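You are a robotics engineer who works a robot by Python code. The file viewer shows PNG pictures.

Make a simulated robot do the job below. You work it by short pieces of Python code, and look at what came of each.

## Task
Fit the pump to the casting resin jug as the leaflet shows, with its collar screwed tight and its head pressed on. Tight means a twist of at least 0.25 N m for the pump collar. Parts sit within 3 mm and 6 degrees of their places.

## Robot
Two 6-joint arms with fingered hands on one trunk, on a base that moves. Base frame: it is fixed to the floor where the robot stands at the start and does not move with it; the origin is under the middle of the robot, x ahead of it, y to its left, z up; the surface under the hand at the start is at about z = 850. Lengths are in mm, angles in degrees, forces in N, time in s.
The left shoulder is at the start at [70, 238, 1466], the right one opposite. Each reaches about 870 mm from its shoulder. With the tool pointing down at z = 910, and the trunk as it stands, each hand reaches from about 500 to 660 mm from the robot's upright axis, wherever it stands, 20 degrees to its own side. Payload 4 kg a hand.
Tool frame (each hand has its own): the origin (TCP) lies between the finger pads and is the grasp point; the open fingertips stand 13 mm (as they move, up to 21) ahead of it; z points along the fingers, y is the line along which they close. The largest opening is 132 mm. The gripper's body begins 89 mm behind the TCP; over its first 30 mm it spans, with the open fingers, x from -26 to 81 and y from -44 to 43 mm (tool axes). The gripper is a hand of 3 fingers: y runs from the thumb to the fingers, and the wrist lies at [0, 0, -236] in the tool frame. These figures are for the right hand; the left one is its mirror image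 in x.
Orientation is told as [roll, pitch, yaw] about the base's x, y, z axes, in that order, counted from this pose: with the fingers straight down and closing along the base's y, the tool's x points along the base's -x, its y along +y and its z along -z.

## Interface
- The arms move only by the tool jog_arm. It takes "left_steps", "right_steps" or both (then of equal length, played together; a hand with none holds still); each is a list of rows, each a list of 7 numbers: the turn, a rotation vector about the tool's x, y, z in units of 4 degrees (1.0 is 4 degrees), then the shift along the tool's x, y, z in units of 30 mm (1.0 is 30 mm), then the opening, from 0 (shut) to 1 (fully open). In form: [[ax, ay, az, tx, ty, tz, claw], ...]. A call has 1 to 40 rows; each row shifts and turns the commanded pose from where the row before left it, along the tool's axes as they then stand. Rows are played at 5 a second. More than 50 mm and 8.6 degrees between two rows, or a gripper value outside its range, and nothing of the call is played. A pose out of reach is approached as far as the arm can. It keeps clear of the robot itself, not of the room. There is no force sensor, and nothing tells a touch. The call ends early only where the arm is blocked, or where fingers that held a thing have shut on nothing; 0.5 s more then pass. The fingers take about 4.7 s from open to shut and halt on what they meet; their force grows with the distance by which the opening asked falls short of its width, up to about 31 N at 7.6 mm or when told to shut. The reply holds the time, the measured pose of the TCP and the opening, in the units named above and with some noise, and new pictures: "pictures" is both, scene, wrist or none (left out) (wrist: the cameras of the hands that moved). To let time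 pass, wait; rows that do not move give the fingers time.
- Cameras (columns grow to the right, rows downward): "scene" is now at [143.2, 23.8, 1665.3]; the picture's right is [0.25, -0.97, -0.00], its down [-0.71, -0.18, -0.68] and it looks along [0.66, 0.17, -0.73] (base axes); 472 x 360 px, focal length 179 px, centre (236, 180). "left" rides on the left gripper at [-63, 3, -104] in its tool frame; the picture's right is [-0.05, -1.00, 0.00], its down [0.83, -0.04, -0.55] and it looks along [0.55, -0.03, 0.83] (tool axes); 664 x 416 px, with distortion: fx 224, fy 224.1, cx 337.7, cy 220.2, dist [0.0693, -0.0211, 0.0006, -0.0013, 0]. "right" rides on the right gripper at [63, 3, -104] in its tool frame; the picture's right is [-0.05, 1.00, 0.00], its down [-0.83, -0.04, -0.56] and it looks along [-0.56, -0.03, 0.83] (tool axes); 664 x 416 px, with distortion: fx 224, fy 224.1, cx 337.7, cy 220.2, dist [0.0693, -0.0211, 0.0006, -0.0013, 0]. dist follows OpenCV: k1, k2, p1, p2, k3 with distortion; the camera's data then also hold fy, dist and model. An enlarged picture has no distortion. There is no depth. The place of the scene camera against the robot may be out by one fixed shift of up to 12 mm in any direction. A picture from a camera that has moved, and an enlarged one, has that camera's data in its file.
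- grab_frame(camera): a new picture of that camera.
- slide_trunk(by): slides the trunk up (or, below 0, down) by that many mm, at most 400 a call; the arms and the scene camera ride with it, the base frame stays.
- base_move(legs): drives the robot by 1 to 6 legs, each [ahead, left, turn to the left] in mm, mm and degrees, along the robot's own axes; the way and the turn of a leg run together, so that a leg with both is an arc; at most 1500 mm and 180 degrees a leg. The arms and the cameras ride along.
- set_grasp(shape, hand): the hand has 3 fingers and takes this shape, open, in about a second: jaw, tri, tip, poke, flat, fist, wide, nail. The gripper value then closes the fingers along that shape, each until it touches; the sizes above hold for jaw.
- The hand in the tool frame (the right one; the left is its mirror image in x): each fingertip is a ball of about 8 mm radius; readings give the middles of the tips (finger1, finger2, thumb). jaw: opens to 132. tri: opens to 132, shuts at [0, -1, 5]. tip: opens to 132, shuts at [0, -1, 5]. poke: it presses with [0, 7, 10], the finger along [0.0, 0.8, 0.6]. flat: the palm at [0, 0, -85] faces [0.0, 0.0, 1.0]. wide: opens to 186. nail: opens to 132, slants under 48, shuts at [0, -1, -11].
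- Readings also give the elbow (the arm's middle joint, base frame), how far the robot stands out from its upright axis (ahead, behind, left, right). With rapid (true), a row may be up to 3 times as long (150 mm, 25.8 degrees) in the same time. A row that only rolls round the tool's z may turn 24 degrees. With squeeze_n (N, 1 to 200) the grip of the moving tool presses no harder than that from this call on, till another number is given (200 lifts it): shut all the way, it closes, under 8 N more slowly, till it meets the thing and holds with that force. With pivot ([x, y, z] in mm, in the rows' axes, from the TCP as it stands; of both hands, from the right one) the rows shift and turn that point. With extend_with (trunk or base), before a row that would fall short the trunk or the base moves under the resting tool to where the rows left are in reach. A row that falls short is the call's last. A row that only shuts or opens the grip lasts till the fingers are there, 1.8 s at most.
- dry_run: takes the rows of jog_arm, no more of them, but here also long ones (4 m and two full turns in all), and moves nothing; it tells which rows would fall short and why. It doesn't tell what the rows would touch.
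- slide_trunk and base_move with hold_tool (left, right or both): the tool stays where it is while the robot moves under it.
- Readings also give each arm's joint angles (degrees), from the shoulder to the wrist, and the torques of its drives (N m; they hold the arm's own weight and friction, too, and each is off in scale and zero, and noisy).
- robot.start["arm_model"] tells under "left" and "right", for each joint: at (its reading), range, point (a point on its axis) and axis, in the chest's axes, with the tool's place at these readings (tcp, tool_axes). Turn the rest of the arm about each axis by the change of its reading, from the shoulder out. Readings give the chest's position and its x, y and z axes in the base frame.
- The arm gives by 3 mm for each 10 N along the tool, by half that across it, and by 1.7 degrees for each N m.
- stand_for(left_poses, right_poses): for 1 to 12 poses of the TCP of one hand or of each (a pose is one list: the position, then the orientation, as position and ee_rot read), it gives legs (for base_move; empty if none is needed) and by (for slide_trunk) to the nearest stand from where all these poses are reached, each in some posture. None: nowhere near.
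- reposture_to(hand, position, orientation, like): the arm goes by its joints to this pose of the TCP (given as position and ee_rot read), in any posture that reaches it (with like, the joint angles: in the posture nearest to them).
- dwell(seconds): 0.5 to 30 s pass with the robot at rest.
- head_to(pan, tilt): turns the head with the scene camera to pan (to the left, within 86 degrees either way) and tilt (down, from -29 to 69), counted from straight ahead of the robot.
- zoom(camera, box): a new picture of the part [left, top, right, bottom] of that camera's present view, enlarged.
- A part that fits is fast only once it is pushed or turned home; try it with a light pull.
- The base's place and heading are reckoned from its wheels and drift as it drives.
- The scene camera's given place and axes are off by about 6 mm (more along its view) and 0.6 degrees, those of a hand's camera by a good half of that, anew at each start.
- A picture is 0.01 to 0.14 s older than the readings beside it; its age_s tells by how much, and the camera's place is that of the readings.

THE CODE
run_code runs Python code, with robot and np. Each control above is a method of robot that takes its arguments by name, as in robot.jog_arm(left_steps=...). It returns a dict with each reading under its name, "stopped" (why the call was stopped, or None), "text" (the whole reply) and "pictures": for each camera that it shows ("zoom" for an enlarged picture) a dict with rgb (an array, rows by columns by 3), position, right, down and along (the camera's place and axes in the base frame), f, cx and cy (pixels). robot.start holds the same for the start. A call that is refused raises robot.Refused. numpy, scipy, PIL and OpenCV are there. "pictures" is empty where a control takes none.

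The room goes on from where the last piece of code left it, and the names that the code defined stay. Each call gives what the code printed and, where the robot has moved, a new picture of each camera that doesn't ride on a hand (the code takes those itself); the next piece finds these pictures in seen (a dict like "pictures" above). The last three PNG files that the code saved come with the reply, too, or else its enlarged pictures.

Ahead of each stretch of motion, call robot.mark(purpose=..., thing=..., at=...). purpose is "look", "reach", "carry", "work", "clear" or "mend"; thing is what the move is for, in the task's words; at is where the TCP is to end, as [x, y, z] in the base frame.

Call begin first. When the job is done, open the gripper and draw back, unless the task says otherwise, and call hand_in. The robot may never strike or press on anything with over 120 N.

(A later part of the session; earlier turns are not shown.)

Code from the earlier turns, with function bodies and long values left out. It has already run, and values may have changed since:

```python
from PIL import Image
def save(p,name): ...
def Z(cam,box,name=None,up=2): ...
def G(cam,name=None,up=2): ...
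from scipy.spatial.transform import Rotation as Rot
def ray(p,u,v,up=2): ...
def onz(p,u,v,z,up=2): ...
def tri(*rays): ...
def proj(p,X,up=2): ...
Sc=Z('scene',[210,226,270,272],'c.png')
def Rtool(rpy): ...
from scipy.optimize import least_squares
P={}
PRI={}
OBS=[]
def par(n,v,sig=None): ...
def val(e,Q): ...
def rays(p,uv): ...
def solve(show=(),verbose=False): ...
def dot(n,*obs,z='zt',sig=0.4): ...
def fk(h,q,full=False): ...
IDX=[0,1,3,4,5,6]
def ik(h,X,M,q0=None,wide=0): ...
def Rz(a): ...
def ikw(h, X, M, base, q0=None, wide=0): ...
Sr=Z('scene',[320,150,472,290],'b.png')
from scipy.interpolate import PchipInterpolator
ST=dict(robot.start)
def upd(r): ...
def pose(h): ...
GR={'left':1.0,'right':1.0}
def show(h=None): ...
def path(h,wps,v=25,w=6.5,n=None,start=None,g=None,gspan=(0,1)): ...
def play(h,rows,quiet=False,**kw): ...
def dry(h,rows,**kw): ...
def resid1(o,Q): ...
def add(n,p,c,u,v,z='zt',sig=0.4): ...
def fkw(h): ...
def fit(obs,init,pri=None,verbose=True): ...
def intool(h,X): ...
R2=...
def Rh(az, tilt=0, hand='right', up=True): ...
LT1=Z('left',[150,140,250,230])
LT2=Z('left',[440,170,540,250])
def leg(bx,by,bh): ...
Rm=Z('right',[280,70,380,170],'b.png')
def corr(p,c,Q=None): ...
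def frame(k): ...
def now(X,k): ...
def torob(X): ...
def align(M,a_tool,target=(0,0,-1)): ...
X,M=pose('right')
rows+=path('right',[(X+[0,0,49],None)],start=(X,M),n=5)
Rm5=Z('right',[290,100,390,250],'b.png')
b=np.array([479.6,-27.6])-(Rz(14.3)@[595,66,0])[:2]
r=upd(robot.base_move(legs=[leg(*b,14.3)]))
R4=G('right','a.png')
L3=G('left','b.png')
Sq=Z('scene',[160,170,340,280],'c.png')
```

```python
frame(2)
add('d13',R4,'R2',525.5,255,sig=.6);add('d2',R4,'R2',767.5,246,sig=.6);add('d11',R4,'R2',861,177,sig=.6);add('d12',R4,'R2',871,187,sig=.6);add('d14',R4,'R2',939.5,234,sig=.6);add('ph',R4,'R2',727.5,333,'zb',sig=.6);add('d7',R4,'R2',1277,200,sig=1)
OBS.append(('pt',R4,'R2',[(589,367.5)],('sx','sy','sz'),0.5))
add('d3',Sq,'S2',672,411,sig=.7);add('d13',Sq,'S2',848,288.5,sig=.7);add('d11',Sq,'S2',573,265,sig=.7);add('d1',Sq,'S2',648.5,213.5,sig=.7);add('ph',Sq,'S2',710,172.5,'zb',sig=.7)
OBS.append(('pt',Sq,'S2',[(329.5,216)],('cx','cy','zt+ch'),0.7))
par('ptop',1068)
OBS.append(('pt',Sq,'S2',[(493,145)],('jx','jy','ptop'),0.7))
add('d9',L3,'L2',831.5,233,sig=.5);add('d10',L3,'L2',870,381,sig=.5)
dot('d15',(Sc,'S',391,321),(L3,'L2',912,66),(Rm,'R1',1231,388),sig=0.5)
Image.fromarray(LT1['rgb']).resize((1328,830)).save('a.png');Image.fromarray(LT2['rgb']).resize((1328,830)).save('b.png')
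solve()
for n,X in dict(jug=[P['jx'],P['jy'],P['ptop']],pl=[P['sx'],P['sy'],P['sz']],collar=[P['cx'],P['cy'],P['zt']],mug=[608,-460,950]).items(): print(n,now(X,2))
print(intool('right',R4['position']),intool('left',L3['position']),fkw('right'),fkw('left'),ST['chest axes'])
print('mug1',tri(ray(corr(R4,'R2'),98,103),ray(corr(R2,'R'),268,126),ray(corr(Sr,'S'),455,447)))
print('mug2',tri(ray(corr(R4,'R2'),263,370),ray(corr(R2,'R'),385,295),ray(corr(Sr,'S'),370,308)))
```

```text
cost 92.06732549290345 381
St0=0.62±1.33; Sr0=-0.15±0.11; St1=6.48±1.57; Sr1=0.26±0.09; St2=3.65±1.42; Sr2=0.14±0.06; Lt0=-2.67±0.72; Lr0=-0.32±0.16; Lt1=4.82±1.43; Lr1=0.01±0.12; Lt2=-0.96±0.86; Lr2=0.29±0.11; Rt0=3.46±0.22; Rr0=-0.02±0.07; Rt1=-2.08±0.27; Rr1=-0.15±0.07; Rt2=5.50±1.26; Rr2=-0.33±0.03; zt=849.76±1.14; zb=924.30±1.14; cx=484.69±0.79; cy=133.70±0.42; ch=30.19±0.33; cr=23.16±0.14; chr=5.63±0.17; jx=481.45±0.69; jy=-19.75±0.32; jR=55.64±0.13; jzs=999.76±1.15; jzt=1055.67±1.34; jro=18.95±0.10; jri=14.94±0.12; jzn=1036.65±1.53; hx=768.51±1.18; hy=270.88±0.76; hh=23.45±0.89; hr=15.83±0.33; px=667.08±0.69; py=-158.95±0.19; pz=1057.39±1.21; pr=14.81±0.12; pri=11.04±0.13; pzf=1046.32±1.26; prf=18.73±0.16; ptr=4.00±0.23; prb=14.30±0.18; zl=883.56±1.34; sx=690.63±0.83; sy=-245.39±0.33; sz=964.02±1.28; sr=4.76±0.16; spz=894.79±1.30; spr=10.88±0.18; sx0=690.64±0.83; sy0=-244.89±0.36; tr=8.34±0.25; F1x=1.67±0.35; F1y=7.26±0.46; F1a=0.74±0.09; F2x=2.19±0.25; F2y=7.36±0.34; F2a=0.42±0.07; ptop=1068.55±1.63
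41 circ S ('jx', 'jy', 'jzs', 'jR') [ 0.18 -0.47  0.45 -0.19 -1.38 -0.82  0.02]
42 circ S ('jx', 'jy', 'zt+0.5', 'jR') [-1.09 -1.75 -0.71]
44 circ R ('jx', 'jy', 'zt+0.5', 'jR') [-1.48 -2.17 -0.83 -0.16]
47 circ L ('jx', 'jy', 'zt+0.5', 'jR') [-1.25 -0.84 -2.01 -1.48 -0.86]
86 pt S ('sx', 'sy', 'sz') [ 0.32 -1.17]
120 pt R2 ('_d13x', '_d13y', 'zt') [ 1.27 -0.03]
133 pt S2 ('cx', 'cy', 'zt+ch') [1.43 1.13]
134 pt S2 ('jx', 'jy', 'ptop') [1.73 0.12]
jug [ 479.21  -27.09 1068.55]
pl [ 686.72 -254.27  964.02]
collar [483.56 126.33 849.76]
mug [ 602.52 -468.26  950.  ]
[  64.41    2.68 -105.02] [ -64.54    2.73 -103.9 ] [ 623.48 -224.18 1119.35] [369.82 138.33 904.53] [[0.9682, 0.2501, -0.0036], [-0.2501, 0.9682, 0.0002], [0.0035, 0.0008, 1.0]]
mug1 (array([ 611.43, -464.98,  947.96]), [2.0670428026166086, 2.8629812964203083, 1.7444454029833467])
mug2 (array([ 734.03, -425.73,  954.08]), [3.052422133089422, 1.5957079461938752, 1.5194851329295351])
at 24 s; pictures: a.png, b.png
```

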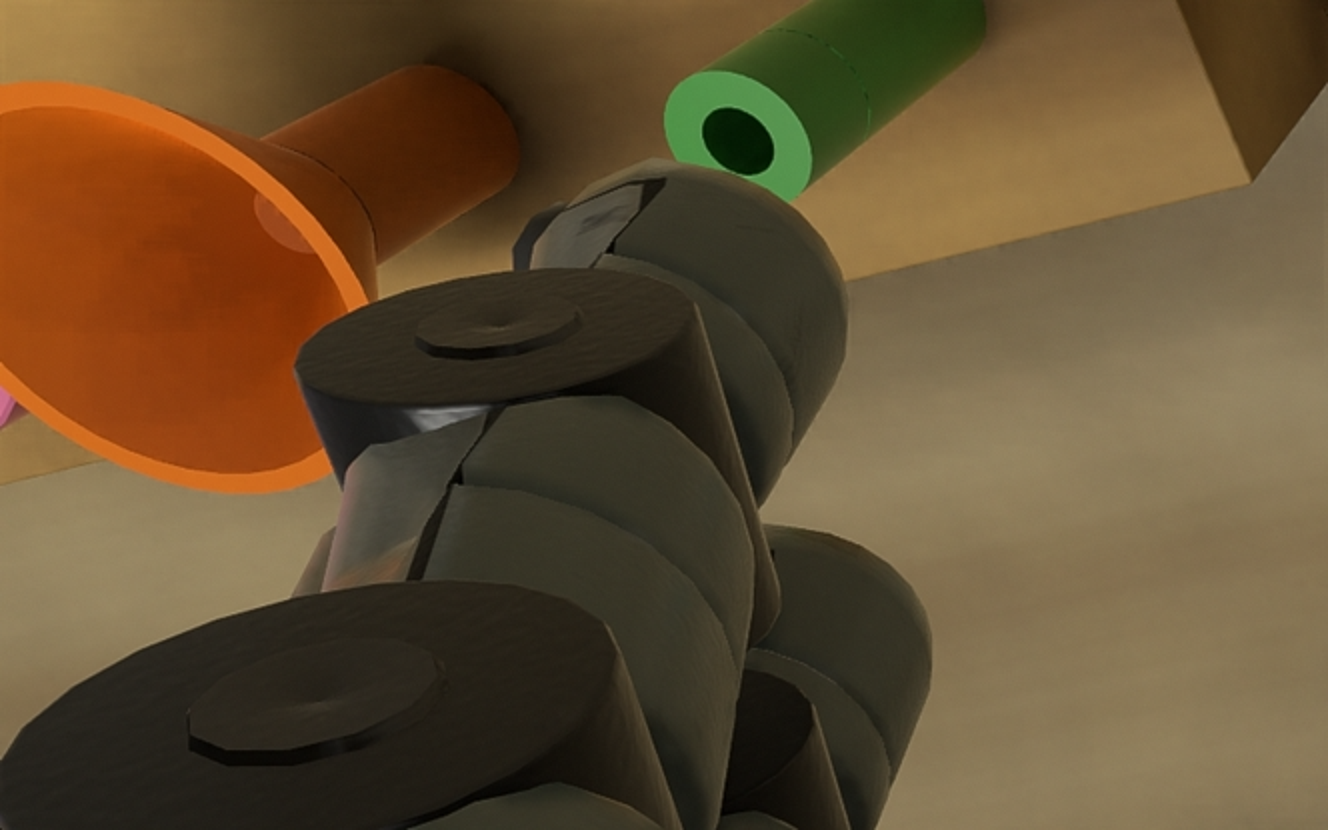

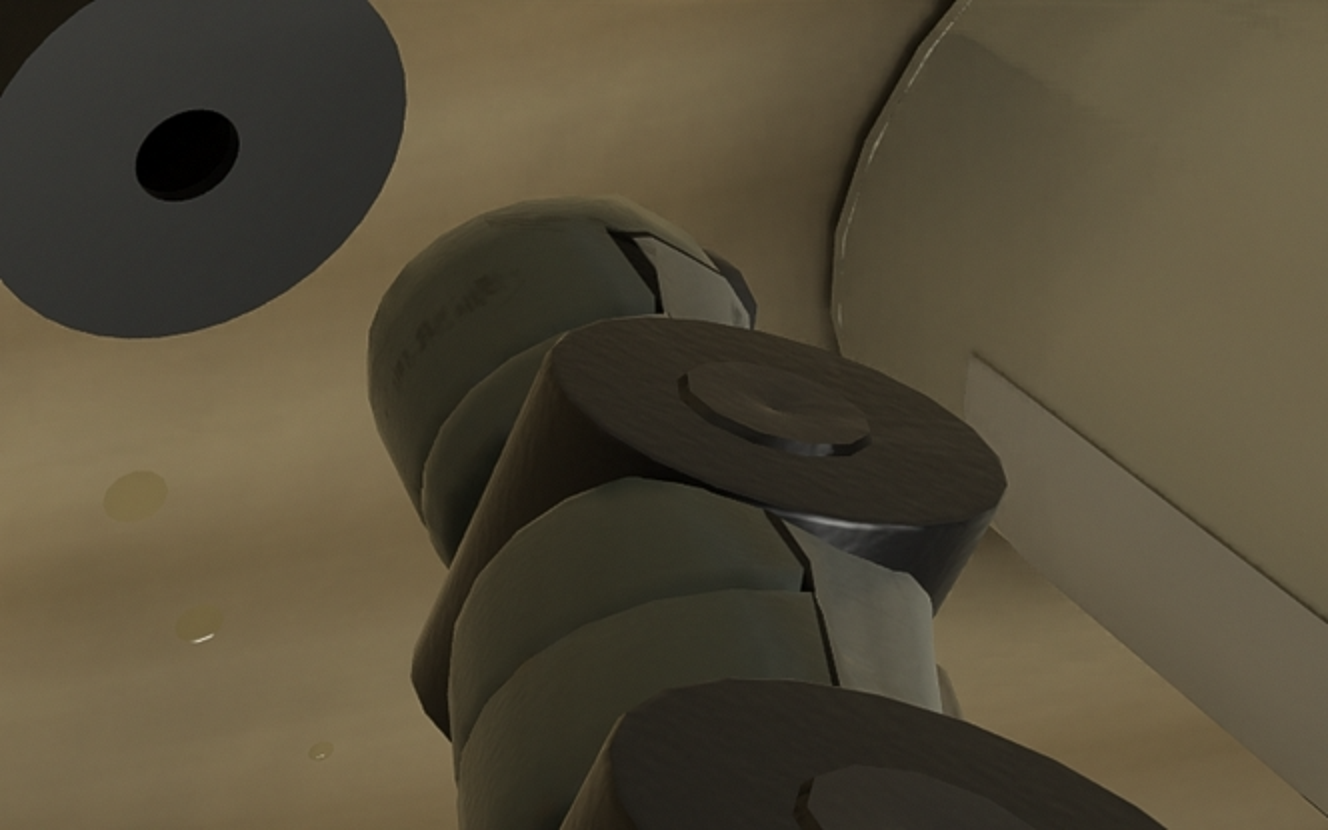

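```python
def base():
    c=ST['chest position']; a=ST['chest axes'][0]; return (c[0],c[1],np.degrees(np.arctan2(a[1],a[0])),c[2])
def fkb(h,q):
    b=base(); X,M=fk(h,q); return Rz(b[2])@X+[b[0],b[1],b[3]],Rz(b[2])@M
def rows_from(h,poses,v=28,w=7,g=None,gspan=(0,1)):
    Xs=np.array([p[0] for p in poses]); Rs=Rot.from_matrix(np.array([p[1] for p in poses]))
    from scipy.spatial.transform import Slerp
    d=np.maximum(np.maximum(np.linalg.norm(np.diff(Xs,axis=0),axis=1)/v,np.degrees((Rs[1:]*Rs[:-1].inv()).magnitude())/w),1e-4)
    S=np.r_[0,np.cumsum(d)]; n=int(np.ceil(S[-1]))+2; sl=Slerp(S,Rs)
    wt=np.minimum(np.minimum(np.arange(1,n+1),np.arange(n,0,-1))/3,1); u=np.minimum(np.cumsum(wt)/wt.sum(),1)
    g0=GR[h]; g1=g0 if g is None else g/132
    rows=[];Xp,Mp=poses[0]
    for i,ui in enumerate(u):
        s_=ui*S[-1]; X=np.array([np.interp(s_,S,Xs[:,k]) for k in range(3)]); M=sl(s_).as_matrix()
        k=np.clip(((i+1)/n-gspan[0])/(gspan[1]-gspan[0]),0,1)
        rows.append([float(x) for x in [*(np.degrees(Rot.from_matrix(Mp.T@M).as_rotvec())/4),*(Mp.T@(X-Xp)/30),g0+(g1-g0)*k]]); Xp,Mp=X,M
    return rows
def jposes(h,X1,M1,q1,via=None,N=41,start=None,q0=None):
    """orientation as by joint interpolation, TCP on a smooth curve"""
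    X0,M0=start or pose(h); q0=np.array(ST[h+'_joint angles']) if q0 is None else q0
    E0=Rot.from_matrix(M0@fkb(h,q0)[1].T).as_rotvec();E1=Rot.from_matrix(M1@fkb(h,q1)[1].T).as_rotvec()
    ts=[0]+[t for t,_ in (via or [])]+[1]; F=PchipInterpolator(ts,[X0]+[x for _,x in (via or [])]+[X1])
    out=[]
    for t in np.linspace(0,1,N):
        M=Rot.from_matrix(Rot.from_rotvec(E0*(1-t)+E1*t).as_matrix()@fkb(h,q0+(q1-q0)*t)[1]).as_matrix()
        out.append((F(t),M))
    return out
def check(h,poses,step=4,q=None):
    q=np.array(ST[h+'_joint angles']) if q is None else q; sx=1 if h=='right' else -1
    for X,M in poses[::step]:
        q,e=ikw(h,X,M,base(),q0=q)
        print(X.round(0),'cam',(X+M@[sx*70,0,-104]).round(0),'wrist',(X+M@[0,0,-236]).round(0),q[IDX].round(0),round(e,1))
    return q
Mg=Rh(32); PLn=np.array([686.7,-254.3,947.5]); Xg=PLn-Mg@[0,0,4.7]; Xpre=Xg-Mg[:,2]*38+[0,0,8]
q1,e=ikw('right',Xpre,Mg,base(),q0=[20,10,0,60,120,-30,-20]); print(q1,e,ikw('right',Xg,Mg,base(),q0=q1))
ps=jposes('right',Xpre,Mg,q1,via=[(0.5,np.array([605,-265,1030.]))]); check('right',ps)
rows=rows_from('right',ps,g=36); r=dry('right',rows)
```

```text
[ 14.88   5.84   0.    56.44 135.42 -27.55 -42.92] 2.1993754084247064e-13 (array([ 25.25,   4.08,   0.  ,  39.61, 141.71, -32.11, -52.35]), np.float64(3.3753097652420108e-12))
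[ 627. -224. 1116.] cam [ 560. -248. 1219.] wrist [ 629. -239. 1352.] [  67.   -6.   40.    1. -106.  -84.] 0.0
[ 618. -235. 1098.] cam [ 551. -280. 1194.] wrist [ 621. -305. 1323.] [  57.    0.   54.   18. -107.  -82.] 0.0
[ 611. -245. 1080.] cam [ 544. -306. 1166.] wrist [ 615. -367. 1282.] [  50.    7.   60.   36. -102.  -77.] 0.0
[ 607. -253. 1063.] cam [ 537. -326. 1137.] wrist [ 607. -420. 1230.] [ 44.  13.  61.  54. -95. -73.] 0.0
[ 606. -260. 1046.] cam [ 531. -338. 1110.] wrist [ 592. -460. 1171.] [ 38.  17.  59.  70. -86. -70.] 0.0
[ 605. -265. 1030.] cam [ 525. -344. 1086.] wrist [ 570. -484. 1110.] [ 32.  18.  56.  85. -77. -68.] 0.0
[ 607. -269. 1014.] cam [ 521. -344. 1065.] wrist [ 542. -492. 1054.] [ 27.  18.  54.  99. -69. -65.] 0.0
[ 613. -272.  999.] cam [ 523. -342. 1050.] wrist [ 513. -485. 1007.] [ 23.  16.  52. 111. -61. -62.] 0.0
[ 623. -275.  984.] cam [ 530. -339. 1039.] wrist [ 485. -466.  974.] [ 19.  13.  52. 121. -52. -58.] 0.0
[ 636. -276.  969.] cam [ 544. -335. 1031.] wrist [ 463. -437.  957.] [ 16.  10.  54. 130. -41. -51.] 0.0
[ 650. -277.  956.] cam [ 562. -332. 1026.] wrist [ 450. -402.  955.] [ 15.   6.  56. 135. -28. -43.] 0.0
27 every row is in reach
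right fingertips at the last pose, as now bent (base frame): [[670.0, -300.0, 969.0], [671.0, -299.0, 945.0], [637.0, -248.0, 957.0]]
at 24 s; pictures: scene
```

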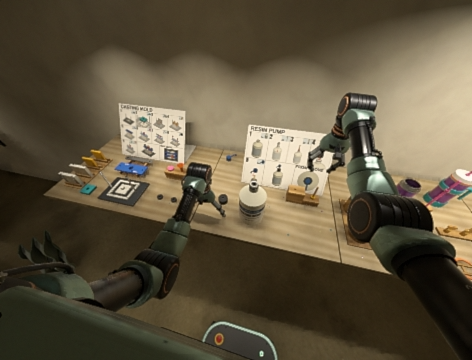

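```python
def jposes(h,X1,M1,q1,via=None,N=41,start=None,q0=None,lead=None):
    X0,M0=start or pose(h); q0=np.array(ST[h+'_joint angles']) if q0 is None else q0
    E0=Rot.from_matrix(M0@fkb(h,q0)[1].T).as_rotvec();E1=Rot.from_matrix(M1@fkb(h,q1)[1].T).as_rotvec()
    ts=[0]+[t for t,_ in (via or [])]+[1]; F=PchipInterpolator(ts,[X0]+[x for _,x in (via or [])]+[X1])
    out=[]; lead=np.zeros(7) if lead is None else np.array(lead)
    for t in np.linspace(0,1,N):
        M=Rot.from_matrix(Rot.from_rotvec(E0*(1-t)+E1*t).as_matrix()@fkb(h,q0+(q1-q0)*(t+lead*t*(1-t)))[1]).as_matrix()
        out.append((F(t),M))
    return out
ps=jposes('right',Xpre,Mg,q1,via=[(0.5,np.array([595,-255,1030.]))],lead=[0,0,0,0,-0.3,0.9,0]); check('right',ps)
def cyl_d(p,c,R,ztop): 
    return np.hypot(max(np.hypot(p[0]-c[0],p[1]-c[1])-R,0),max(p[2]-ztop,0))
dm=min(cyl_d(X+M@[0,0,-k],(606,-473),53,955) for X,M in ps for k in range(0,300,20)); print('mug',dm)
rows=rows_from('right',ps,g=36); r=dry('right',rows)
if dm>90 and 'every row' in r['text']:
    robot.mark(purpose='reach',thing='plunger',at=Xg.tolist())
    play('right',rows)
    R5=G('right','a.png'); Rs=Z('right',[270,130,410,290],'b.png'); Ss=Z('scene',[280,170,350,225],'c.png')
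```

```text
[ 627. -224. 1116.] cam [ 560. -248. 1219.] wrist [ 629. -239. 1352.] [  67.   -6.   40.    1. -106.  -84.] 0.0
[ 614. -231. 1098.] cam [ 534. -271. 1186.] wrist [ 587. -297. 1323.] [  50.   -2.   67.   13. -106.  -80.] 0.0
[ 605. -238. 1080.] cam [ 515. -287. 1152.] wrist [ 555. -351. 1281.] [ 39.   4.  80.  28. -98. -72.] 0.0
[ 599. -244. 1063.] cam [ 501. -296. 1122.] wrist [ 529. -394. 1231.] [ 29.  10.  86.  43. -85. -64.] 0.0
[ 596. -250. 1046.] cam [ 492. -300. 1096.] wrist [ 507. -425. 1177.] [ 21.  14.  87.  56. -70. -58.] 0.0
[ 595. -255. 1030.] cam [ 488. -300. 1077.] wrist [ 486. -442. 1124.] [ 15.  15.  85.  68. -57. -53.] 0.0
[ 598. -260. 1014.] cam [ 489. -300. 1064.] wrist [ 468. -447. 1076.] [ 11.  15.  82.  79. -46. -51.] 0.0
[ 605. -265.  999.] cam [ 499. -302. 1055.] wrist [ 455. -443. 1036.] [ 10.  13.  77.  92. -39. -48.] 0.0
[ 617. -269.  984.] cam [ 516. -308. 1047.] wrist [ 448. -433. 1003.] [ 10.  11.  71. 105. -33. -46.] 0.0
[ 632. -273.  969.] cam [ 538. -318. 1039.] wrist [ 447. -419.  977.] [ 12.   8.  65. 119. -29. -44.] 0.0
[ 650. -277.  956.] cam [ 562. -332. 1026.] wrist [ 450. -402.  955.] [ 15.   6.  56. 135. -28. -43.] 0.0
mug 89.32596163448014
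28 every row is in reach
right fingertips at the last pose, as now bent (base frame): [[670.0, -300.0, 969.0], [671.0, -299.0, 945.0], [637.0, -248.0, 957.0]]
at 24 s; pictures: scene
```

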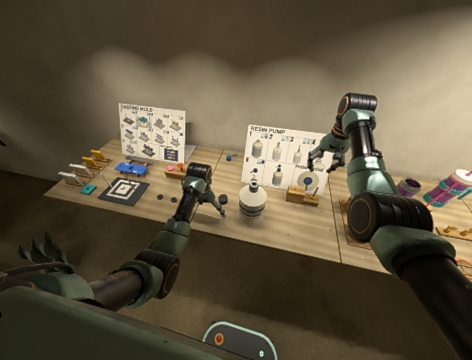

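```python
robot.mark(purpose='reach',thing='plunger',at=Xg.tolist())
play('right',rows)
R5=G('right','a.png'); Rs=Z('right',[270,130,410,290],'b.png'); Ss=Z('scene',[280,170,350,225],'c.png')
print(Xpre,proj(corr(Rs,'R'),[686.7,-254.3,964.3]))
```

```text
right [648.5, -277.4, 957.2] [92.2, 89.7, -56.0] gap 37.2 tips [[12.0, 24.5, 4.7], [-12.2, 26.4, 4.7], [0.2, -27.8, 4.1]] 
   q [14.1, 5.8, 0.0, 58.2, 134.7, -26.9, -42.3] tau [11.96, 1.51, 0.03, 8.92, 0.17, -0.42, 0.01]
t 30.9 stopped None base [-84.8, -238.7, 14.3] chest [-75.5, -237.9, 1383.3]
[ 650.49 -276.93  955.5 ] [[628.57 202.33]]
at 31 s; pictures: scene, a.png, b.png, c.png
```

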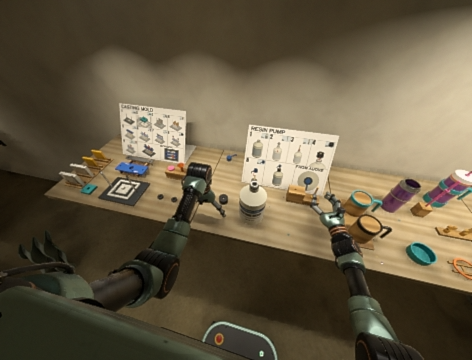

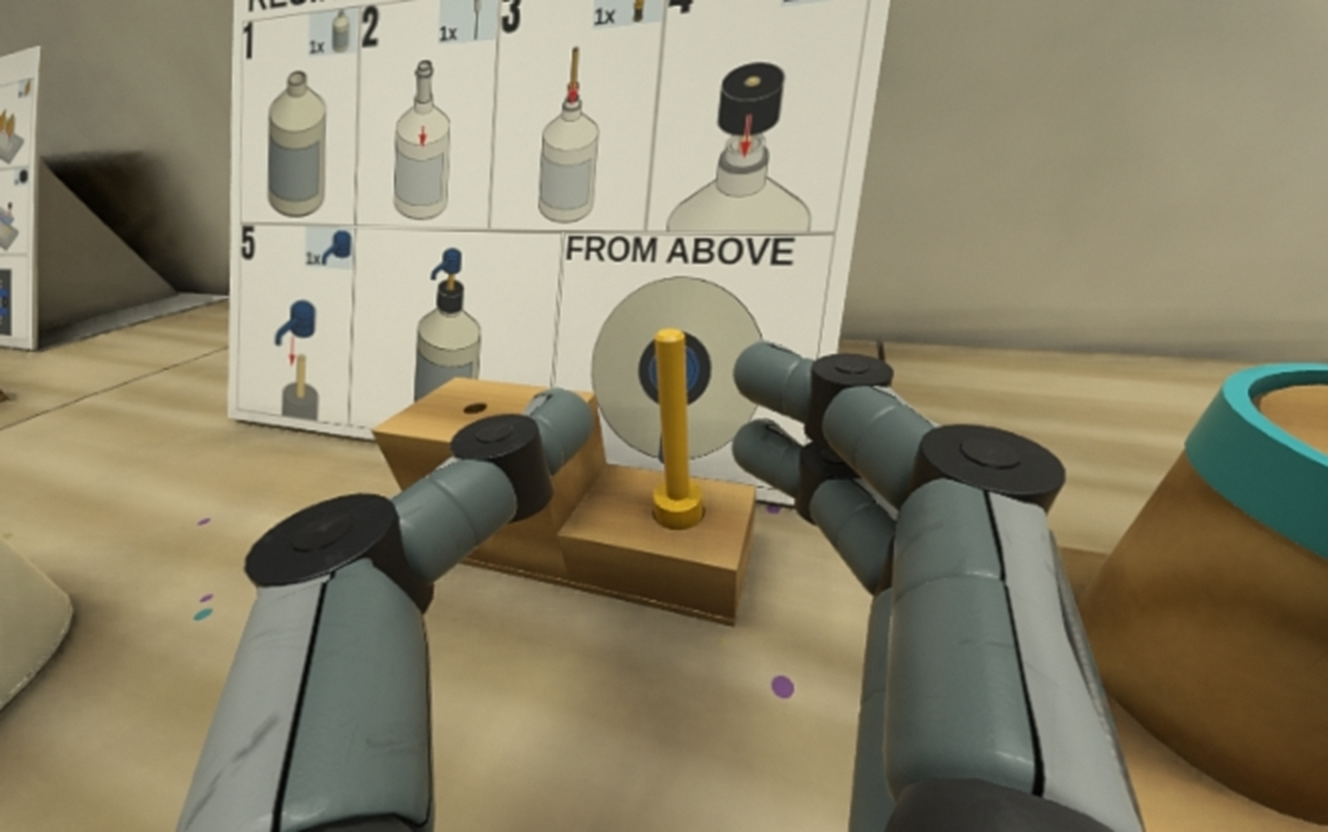

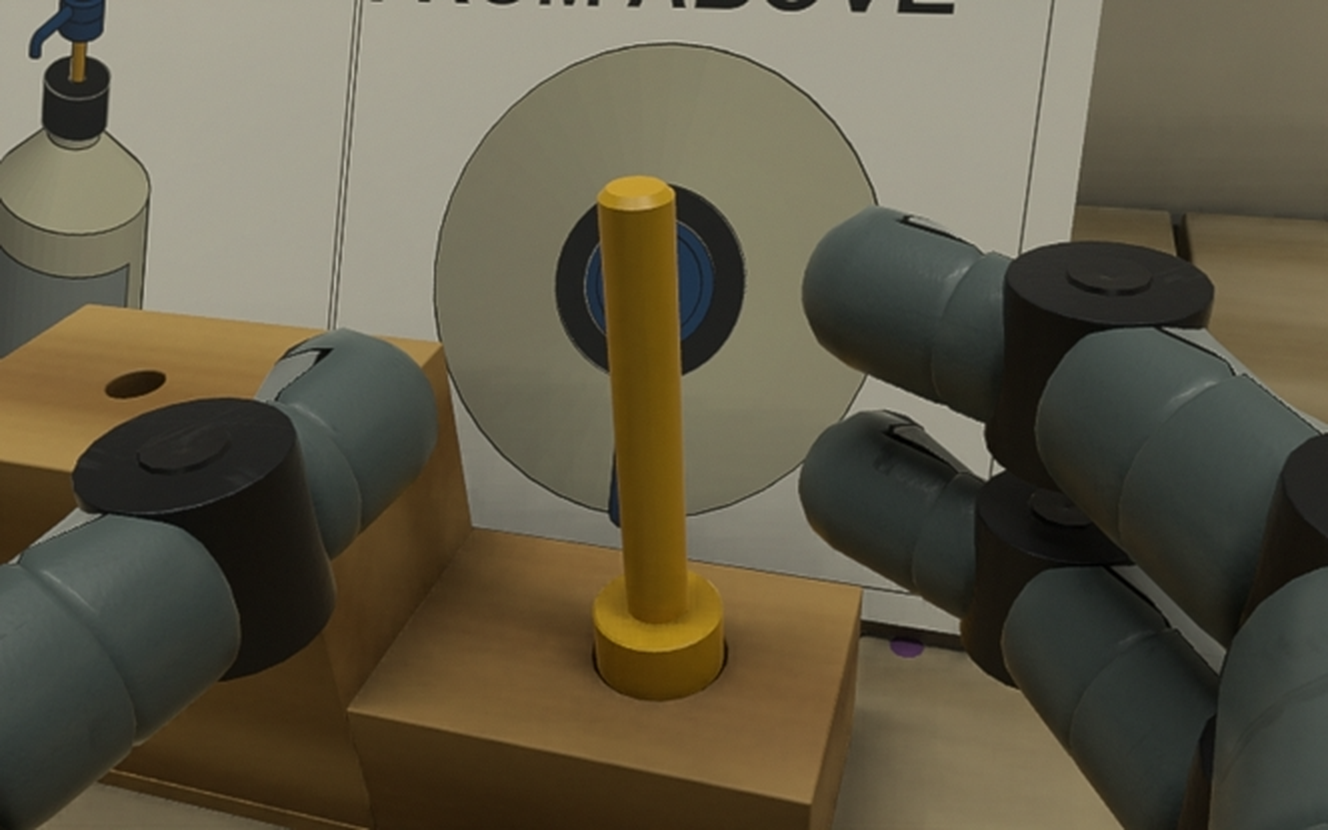

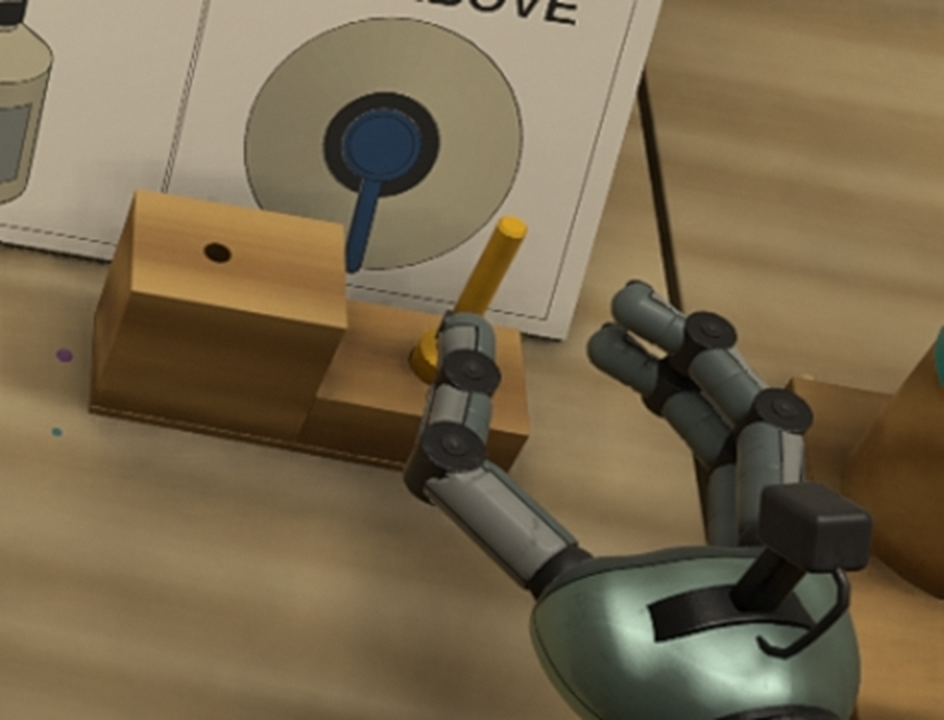

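```python
import time
_RC={}
def nray(p,u,v):
    k=(id(p['rgb']),u,v)
    if k not in _RC:
        q=dict(p); q.update(right=np.array([1.,0,0]),down=np.array([0,1.,0]),along=np.array([0,0,1.])); _RC[k]=(ray(q,u,v)[1],p['rgb'])
    return _RC[k][0]
def rays(p,uv):
    D=np.array([nray(p,u,v) for u,v in uv])@np.array([p['right'],p['down'],p['along']])
    return np.array(p['position'],float),D/np.linalg.norm(D,axis=1)[:,None]
def skey(p): return '_s'+'_'.join(str(int(round(x*10))).replace('-','m') for x in p['position'])
_corr2=corr
def corr(p,c,Q=None):
    Q=Q or P; k=skey(p); q=_corr2(p,c,Q)
    if k+'a' in Q: q['position']=q['position']+[Q[k+'a'],Q[k+'b'],Q[k+'c']]
    return q
def solve(only=None):
    for o in OBS:
        k=skey(o[1])
        for ch in 'abc': par(k+ch,0,0.8)
    names=list(P); idx={n:i for i,n in enumerate(names)}
    class Rec(dict):
        def __getitem__(s,k): used.add(k); return dict.__getitem__(s,k)
    dep=[];sl=[];n0=0
    for o in OBS:
        used=set(); m=len(resid1(o,Rec(P))); dep.append(list(used&set(names))); sl.append(slice(n0,n0+m)); n0+=m
    def f(x):
        Q=dict(zip(names,x))
        return np.concatenate([resid1(o,Q) for o in OBS]+[[(Q[n]-m)/s for n,(m,s) in PRI.items()]])
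    def jac(x):
        Q=dict(zip(names,x)); Jm=np.zeros((n0+len(PRI),len(names)))
        for o,d,s_ in zip(OBS,dep,sl):
            r0=resid1(o,Q)
            for n in d:
                Q[n]+=1e-4; Jm[s_,idx[n]]=(resid1(o,Q)-r0)/1e-4; Q[n]-=1e-4
        for i,(n,(m,s)) in enumerate(PRI.items()): Jm[n0+i,idx[n]]=1/s
        return Jm
    r=least_squares(f,[P[n] for n in names],jac=jac,loss='soft_l1',f_scale=2,max_nfev=20,ftol=1e-5)
    P.update(dict(zip(names,r.x))); sd=np.sqrt(np.diag(np.linalg.pinv(r.jac.T@r.jac)))
    print('cost',r.cost,len(r.fun))
    print('; '.join(f'{n}={P[n]:.2f}±{s_:.2f}' for n,s_ in zip(names,sd) if not n.startswith('_')))
    for i,o in enumerate(OBS):
        e=resid1(o,P)
        if np.abs(e).max()>2.5: print(i,o[0],o[2],o[4],e*o[5])
for i in (42,44,47): OBS[i]=OBS[i][:4]+(('jx','jy','zt','jR-1'),1.0)
OBS.append(('pt',Rs,'R2',[(636,187)],('sx','sy','sz'),0.25))
OBS.append(('sil',Rs,'R2',[(598,215),(676,210)],('sx','sy','sr'),0.15))
OBS.append(('sil',Rs,'R2',[(626,590),(688,590)],('sx0','sy0','sr'),0.2))
OBS.append(('circ',Rs,'R2',[(594,612),(724,607),(660,650)],('sx0','sy0','spz','spr'),0.2))
add('ph',Rs,'R2',135.5,384.5,'zb');add('b4',Rs,'R2',441,345,'zb');add('b3',Rs,'R2',88,305,'zb');add('l1',Rs,'R2',812,803,'zl')
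add('d13',R5,'R2',782.5,686.5);add('d11',R5,'R2',203,614,sig=.6);add('d2',R5,'R2',204,521,sig=.6) if False else None
add('d14',R5,'R2',204,521,sig=.8)
add('d1',Ss,'S2',64,355);add('d2',Ss,'S2',57,432);add('ph',Ss,'S2',217,252.5,'zb');add('b2',Ss,'S2',346,330,'zb');add('l1',Ss,'S2',528,435,'zl')
OBS.append(('pt',Ss,'S2',[(511.5,228)],('sx','sy','sz'),0.4))
t=time.time();solve();print(time.time()-t)
def shot(p): k=skey(p); return np.array([P[k+c] for c in 'abc'])
print(now([P['sx'],P['sy'],P['sz']],2),now([P['sx0'],P['sy0'],P['spz']],2),shot(Rs),intool('right',Rs['position']))
```

```text
cost 60.05992656112631 455
St0=1.04±1.61; Sr0=-0.01±0.11; St1=8.16±1.78; Sr1=0.26±0.10; St2=2.98±2.18; Sr2=0.08±0.10; Lt0=-1.79±1.31; Lr0=-0.22±0.18; Lt1=6.25±1.54; Lr1=0.03±0.17; Lt2=-1.59±1.08; Lr2=0.19±0.13; Rt0=3.39±0.49; Rr0=-0.14±0.08; Rt1=-1.93±0.51; Rr1=-0.17±0.07; Rt2=4.38±1.21; Rr2=-0.38±0.10; zt=850.97±1.12; zb=925.24±1.01; cx=484.45±0.95; cy=133.43±0.81; ch=29.81±0.35; cr=23.18±0.15; chr=5.62±0.17; jx=481.33±0.80; jy=-19.97±0.52; jR=55.80±0.18; jzs=1000.34±1.03; jzt=1055.50±1.26; jro=19.01±0.11; jri=14.99±0.12; jzn=1036.77±1.44; hx=768.37±1.29; hy=270.84±1.23; hh=23.19±0.88; hr=15.87±0.34; px=666.70±0.64; py=-158.93±0.18; pz=1058.26±1.11; pr=14.85±0.13; pri=11.07±0.14; pzf=1047.20±1.16; prf=18.77±0.17; ptr=4.00±0.23; prb=14.27±0.18; zl=885.12±1.16; sx=690.34±0.69; sy=-245.14±0.34; sz=965.33±0.98; sr=4.93±0.08; spz=895.71±1.07; spr=10.63±0.13; sx0=690.87±0.74; sy0=-244.92±0.35; tr=8.09±0.23; F1x=1.03±1.08; F1y=7.17±1.06; F1a=0.76±0.09; F2x=1.75±0.57; F2y=7.79±0.62; F2a=0.42±0.07; ptop=1067.67±1.58
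3.2297415733337402
[ 686.86 -254.45  965.33] [ 687.4  -254.23  895.71] [-0.85  0.13 -0.29] [  62.7     3.77 -102.6 ]
at 31 s; pictures: none, as the robot has not moved
```

```python
X,M=pose('right'); Xc=np.array([648.9,-277.0,956.7])
Xg=np.array([687,-254.4,948.0])-Mg@[0,-0.3,4.4]
robot.mark(purpose='reach',thing='plunger',at=Xg.tolist())
rows=path('right',[(Xg,Mg)],start=(Xc,M),n=5,g=24)
play('right',rows)
Rs2=Z('right',[290,150,390,280],'a.png'); Ss2=Z('scene',[295,175,343,211],'b.png')
f=fit([('pt',Rs2,'R',[tuple(proj(corr(Rs2,'R'),[687,-254.4,965.3])[0])],('x','y',965.3),0.2)],dict(x=687,y=-254))
print(Xg,proj(corr(Rs2,'R'),[687,-254.4,965.3]),intool('right',Rs2['position']))
```

```text
right [684.9, -257.9, 947.7] [-108.6, 89.7, 103.4] gap 22.8 tips [[12.1, 18.7, 5.3], [-12.3, 18.0, 5.1], [-0.9, -17.8, 2.9]] 
   q [24.9, 4.2, 0.0, 40.7, 141.6, -31.8, -51.7] tau [13.86, 0.84, 0.03, 8.7, 0.15, -0.42, 0.08]
t 32.3 stopped None base [-84.8, -238.7, 14.3] chest [-75.2, -237.8, 1383.3]
x=686.97±0.42; y=-254.42±0.34 res [-0.  0.]
[ 683.43 -256.99  948.  ] [[588.41 195.95]] [  63.78    1.77 -103.55]
at 32 s; pictures: scene, a.png, b.png
```

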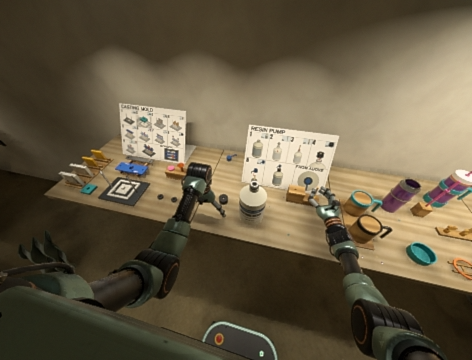

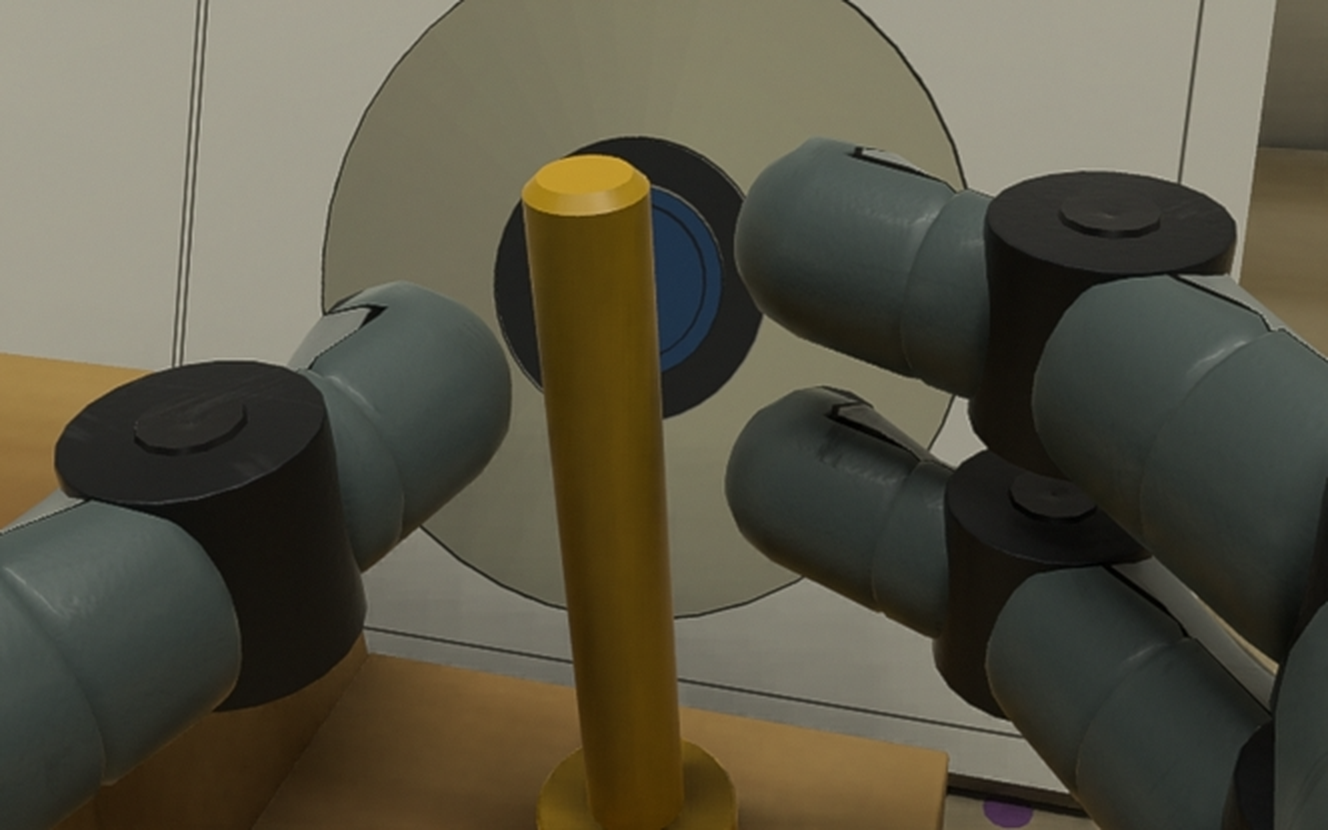

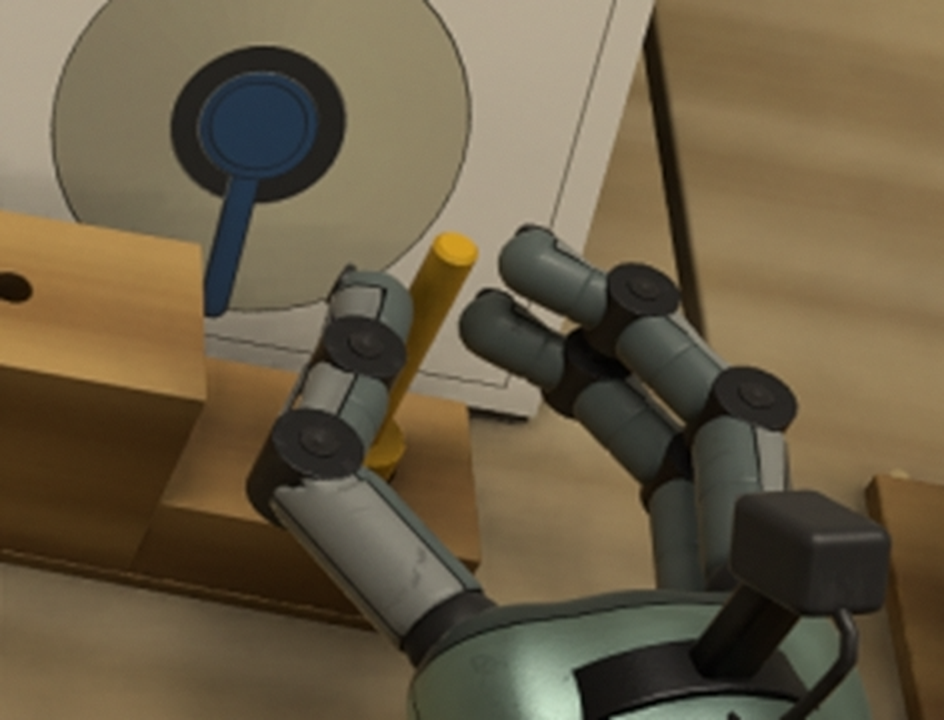

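```python
CN={'right':(np.array([63,3.3,-104.]),np.array([[-0.0510,0.9987,-0.0005],[-0.8300,-0.0428,-0.5561],[-0.5554,-0.0280,0.8311]]).T),
    'left':(np.array([-63,3.3,-104.]),np.array([[-0.0510,-0.9987,0.0005],[0.8300,-0.0428,-0.5561],[0.5554,-0.0280,0.8311]]).T)}
def toolpose(p,h):
    c,Mc=CN[h]; M=np.stack([p['right'],p['down'],p['along']],1)@Mc.T; M=Rot.from_matrix(M).as_matrix()
    return np.array(p['position'])-M@c,M
Xt,Mt=toolpose(Rs2,'right'); print(Xt)
cS=corr(Ss2,'S')
f1=Xt+Mt@[12,18.5,5.2]; f2=Xt+Mt@[-12,18.5,5.2]
off=(proj(cS,f1)[0]-[531,262]+proj(cS,f2)[0]-[491,324])/2; print(proj(cS,[f1,f2]),off)
x,e=tri(ray(corr(Rs2,'R'),586,174),ray(cS,455+off[0],249+off[1])); print(x,e,Mt.T@(x-Xt))
f=fit([('pt',Rs2,'R',[(586,174)],('x','y','z'),0.1),('sil',Rs2,'R',[(523,210),(651,205),(553,500),(668,500)],('x','y','sr'),0.05)],dict(x=687,y=-254,z=965)); print(Mt.T@(np.array(list(f.values()))-Xt))
```

```text
[ 684.71 -256.63  948.58]
[[527.12 250.68]
 [490.52 316.98]] [-2.18 -9.17]
[ 688.07 -253.43  966.36] [0.1568388889761075, 0.15683888897647133] [17.76 -1.03  4.59]
x=685.97±0.42; y=-254.92±0.31; z=967.57±0.24 res [-1.32  0.11 -1.25 -0.75  1.55  0.38]
[18.98 -0.87  2.02]
at 32 s; pictures: none, as the robot has not moved
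```

```python
play('right',[[0,0,0,0,0,0,0.0]],squeeze_n=10)
Rs3=Z('right',[290,150,390,280],'a.png')
if 5<ST['right_finger_gap']<13:
    X,M=pose('right')
    robot.mark(purpose='carry',thing='plunger',at=[478,-31,1095])
    play('right',path('right',[(X+[0,0,55],None)],n=6))
    Rs4=Z('right',[280,160,400,340],'b.png'); Ss4=Z('scene',[295,168,349,209],'c.png')
```

```text
right [684.7, -258.0, 947.5] [-97.9, 89.8, 114.0] gap 4.7 tips [[11.7, 10.6, 4.6], [-12.1, 9.8, 6.0], [-0.1, -10.2, 3.8]] 
   q [24.9, 4.2, 0.0, 40.7, 141.5, -31.7, -51.7] tau [14.3, 1.48, -0.02, 8.37, 0.18, -0.54, 0.02]
t 33.7 stopped None base [-84.8, -238.7, 14.3] chest [-75.3, -237.8, 1383.3]
at 34 s; pictures: scene, a.png
```

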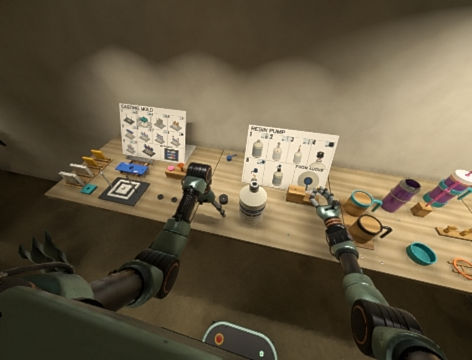

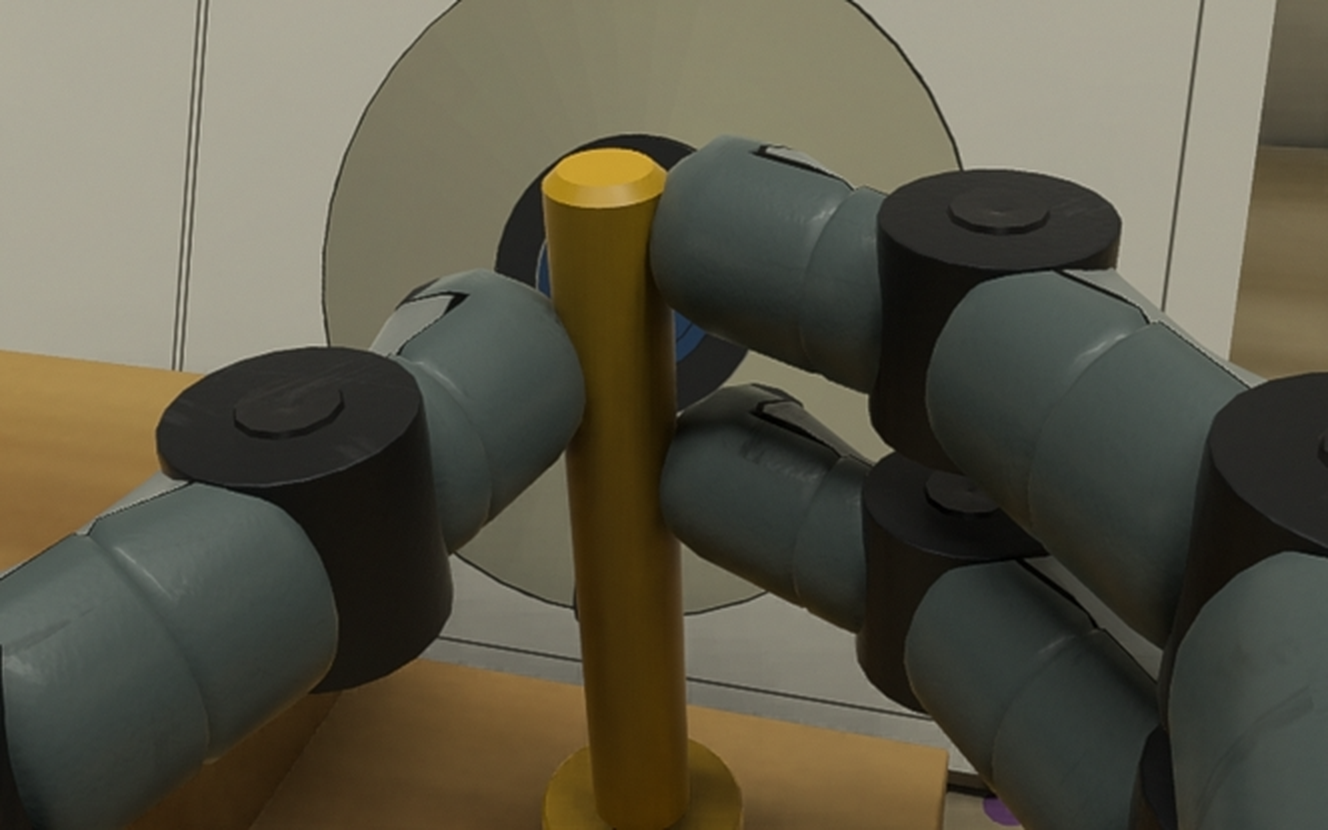

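```python
X,M=pose('right')
robot.mark(purpose='carry',thing='plunger',at=[478,-31,1095])
play('right',path('right',[(X+[0,0,55],None)],n=6))
Rs4=Z('right',[280,160,400,340],'b.png'); Ss4=Z('scene',[295,168,349,209],'c.png')
```

```text
right [684.5, -259.3, 1002.8] [-97.4, 89.7, 114.4] gap 5.6 tips [[11.7, 10.6, 4.6], [-12.1, 9.8, 6.0], [-0.1, -10.2, 3.8]] 
   q [19.0, 5.0, 0.0, 60.6, 121.6, -22.4, -28.4] tau [12.91, 1.74, -0.15, 9.53, 0.19, -0.27, 0.02]
t 35.4 stopped None base [-84.8, -238.7, 14.3] chest [-75.2, -237.7, 1383.3]
at 35 s; pictures: scene, b.png, c.png
```

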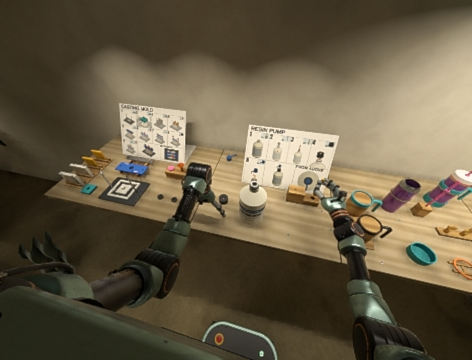

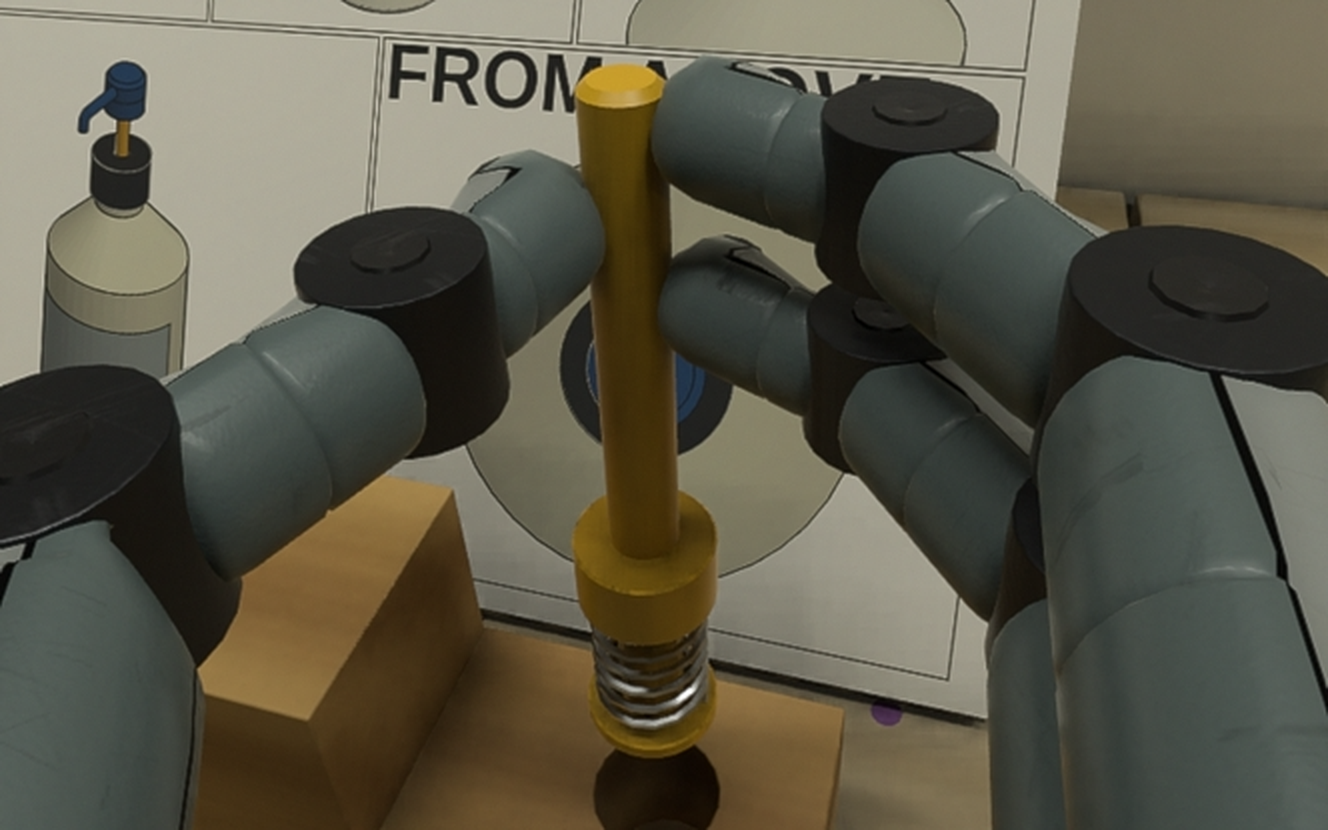

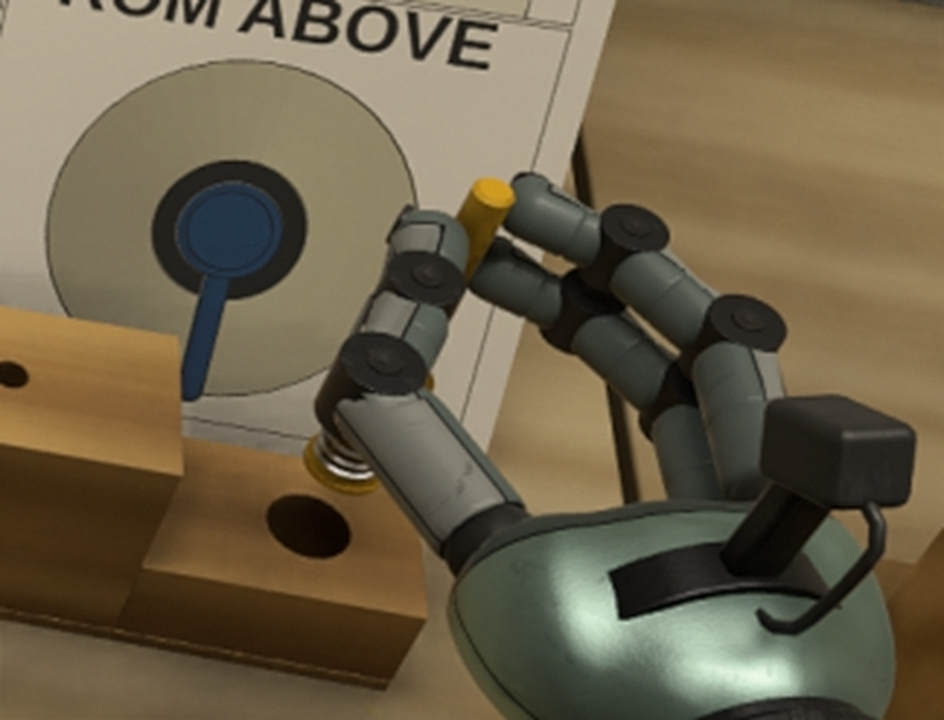

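```python
Xt,Mt=toolpose(Rs4,'right')
f=fit([('circ',Rs4,'R',[(589,700),(716,700),(654,750),(610,737),(700,735)],('x','y','z','spr'),0.15),('circ',Ss4,'S',[(304,456),(345,491),(318,480)],('x','y','z','spr'),1.0)],dict(x=687,y=-254,z=912)); print(Mt.T@(np.array(list(f.values()))-Xt))
def both(L,R,**kw):
    r=upd(robot.jog_arm(left_steps=L,right_steps=R,**kw)); GR['left']=L[-1][6];GR['right']=R[-1][6]; show(); return r
Mj=Rh(73); JN=np.array([479.3,-27.7]); Xj=np.array([*JN,1176])-Mj@[0,0,4.5]
Rr=path('right',[([655,-235,1085],Rh(40)),([560,-130,1175],Rh(60)),(Xj,Mj)])
CN2=now([P['cx'],P['cy'],P['zt']],2); print(CN2)
Mc=Rtool([0,0,80])
Lr=path('left',[([430,133,925],Rtool([0,0,50])),([CN2[0],CN2[1],915],Mc)],n=len(Rr),g=76)
r=robot.dry_run(left_steps=Lr,right_steps=Rr); print(len(Rr),r['text'])
if 'every row' in r['text']:
    robot.mark(purpose='carry',thing='plunger',at=Xj.tolist())
    both(Lr,Rr)
    Rs5=Z('right',[290,230,400,350],'a.png'); Ss5=Z('scene',[228,150,288,196],'b.png'); L4=G('left','c.png')
```

```text
x=690.84±0.56; y=-253.15±0.42; z=913.12±1.11 res [ 0.73 -0.94 -1.37 -0.59  2.08 -1.03  1.82  1.11]
[-91.84  -1.22   7.09]
[483.77 125.63 850.97]
18 right hand would fall short: row 15, 16, 17, 18 (row 15: the arm would meet the robot's body; short by 11.0 mm and 1.0 degrees; the last pose is in reach with the trunk moved by -350.0 mm; with extend_with the robot looks for a place from which the rows are in reach)
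left fingertips at the last pose, as now bent (base frame): [[413.0, 149.0, 912.0], [409.0, 125.0, 912.0], [558.0, 111.0, 913.0]]
right fingertips at the last pose, as now bent (base frame): [[489.0, -28.0, 1187.0], [489.0, -28.0, 1163.0], [467.0, -23.0, 1175.0]]
at 35 s; pictures: scene
```

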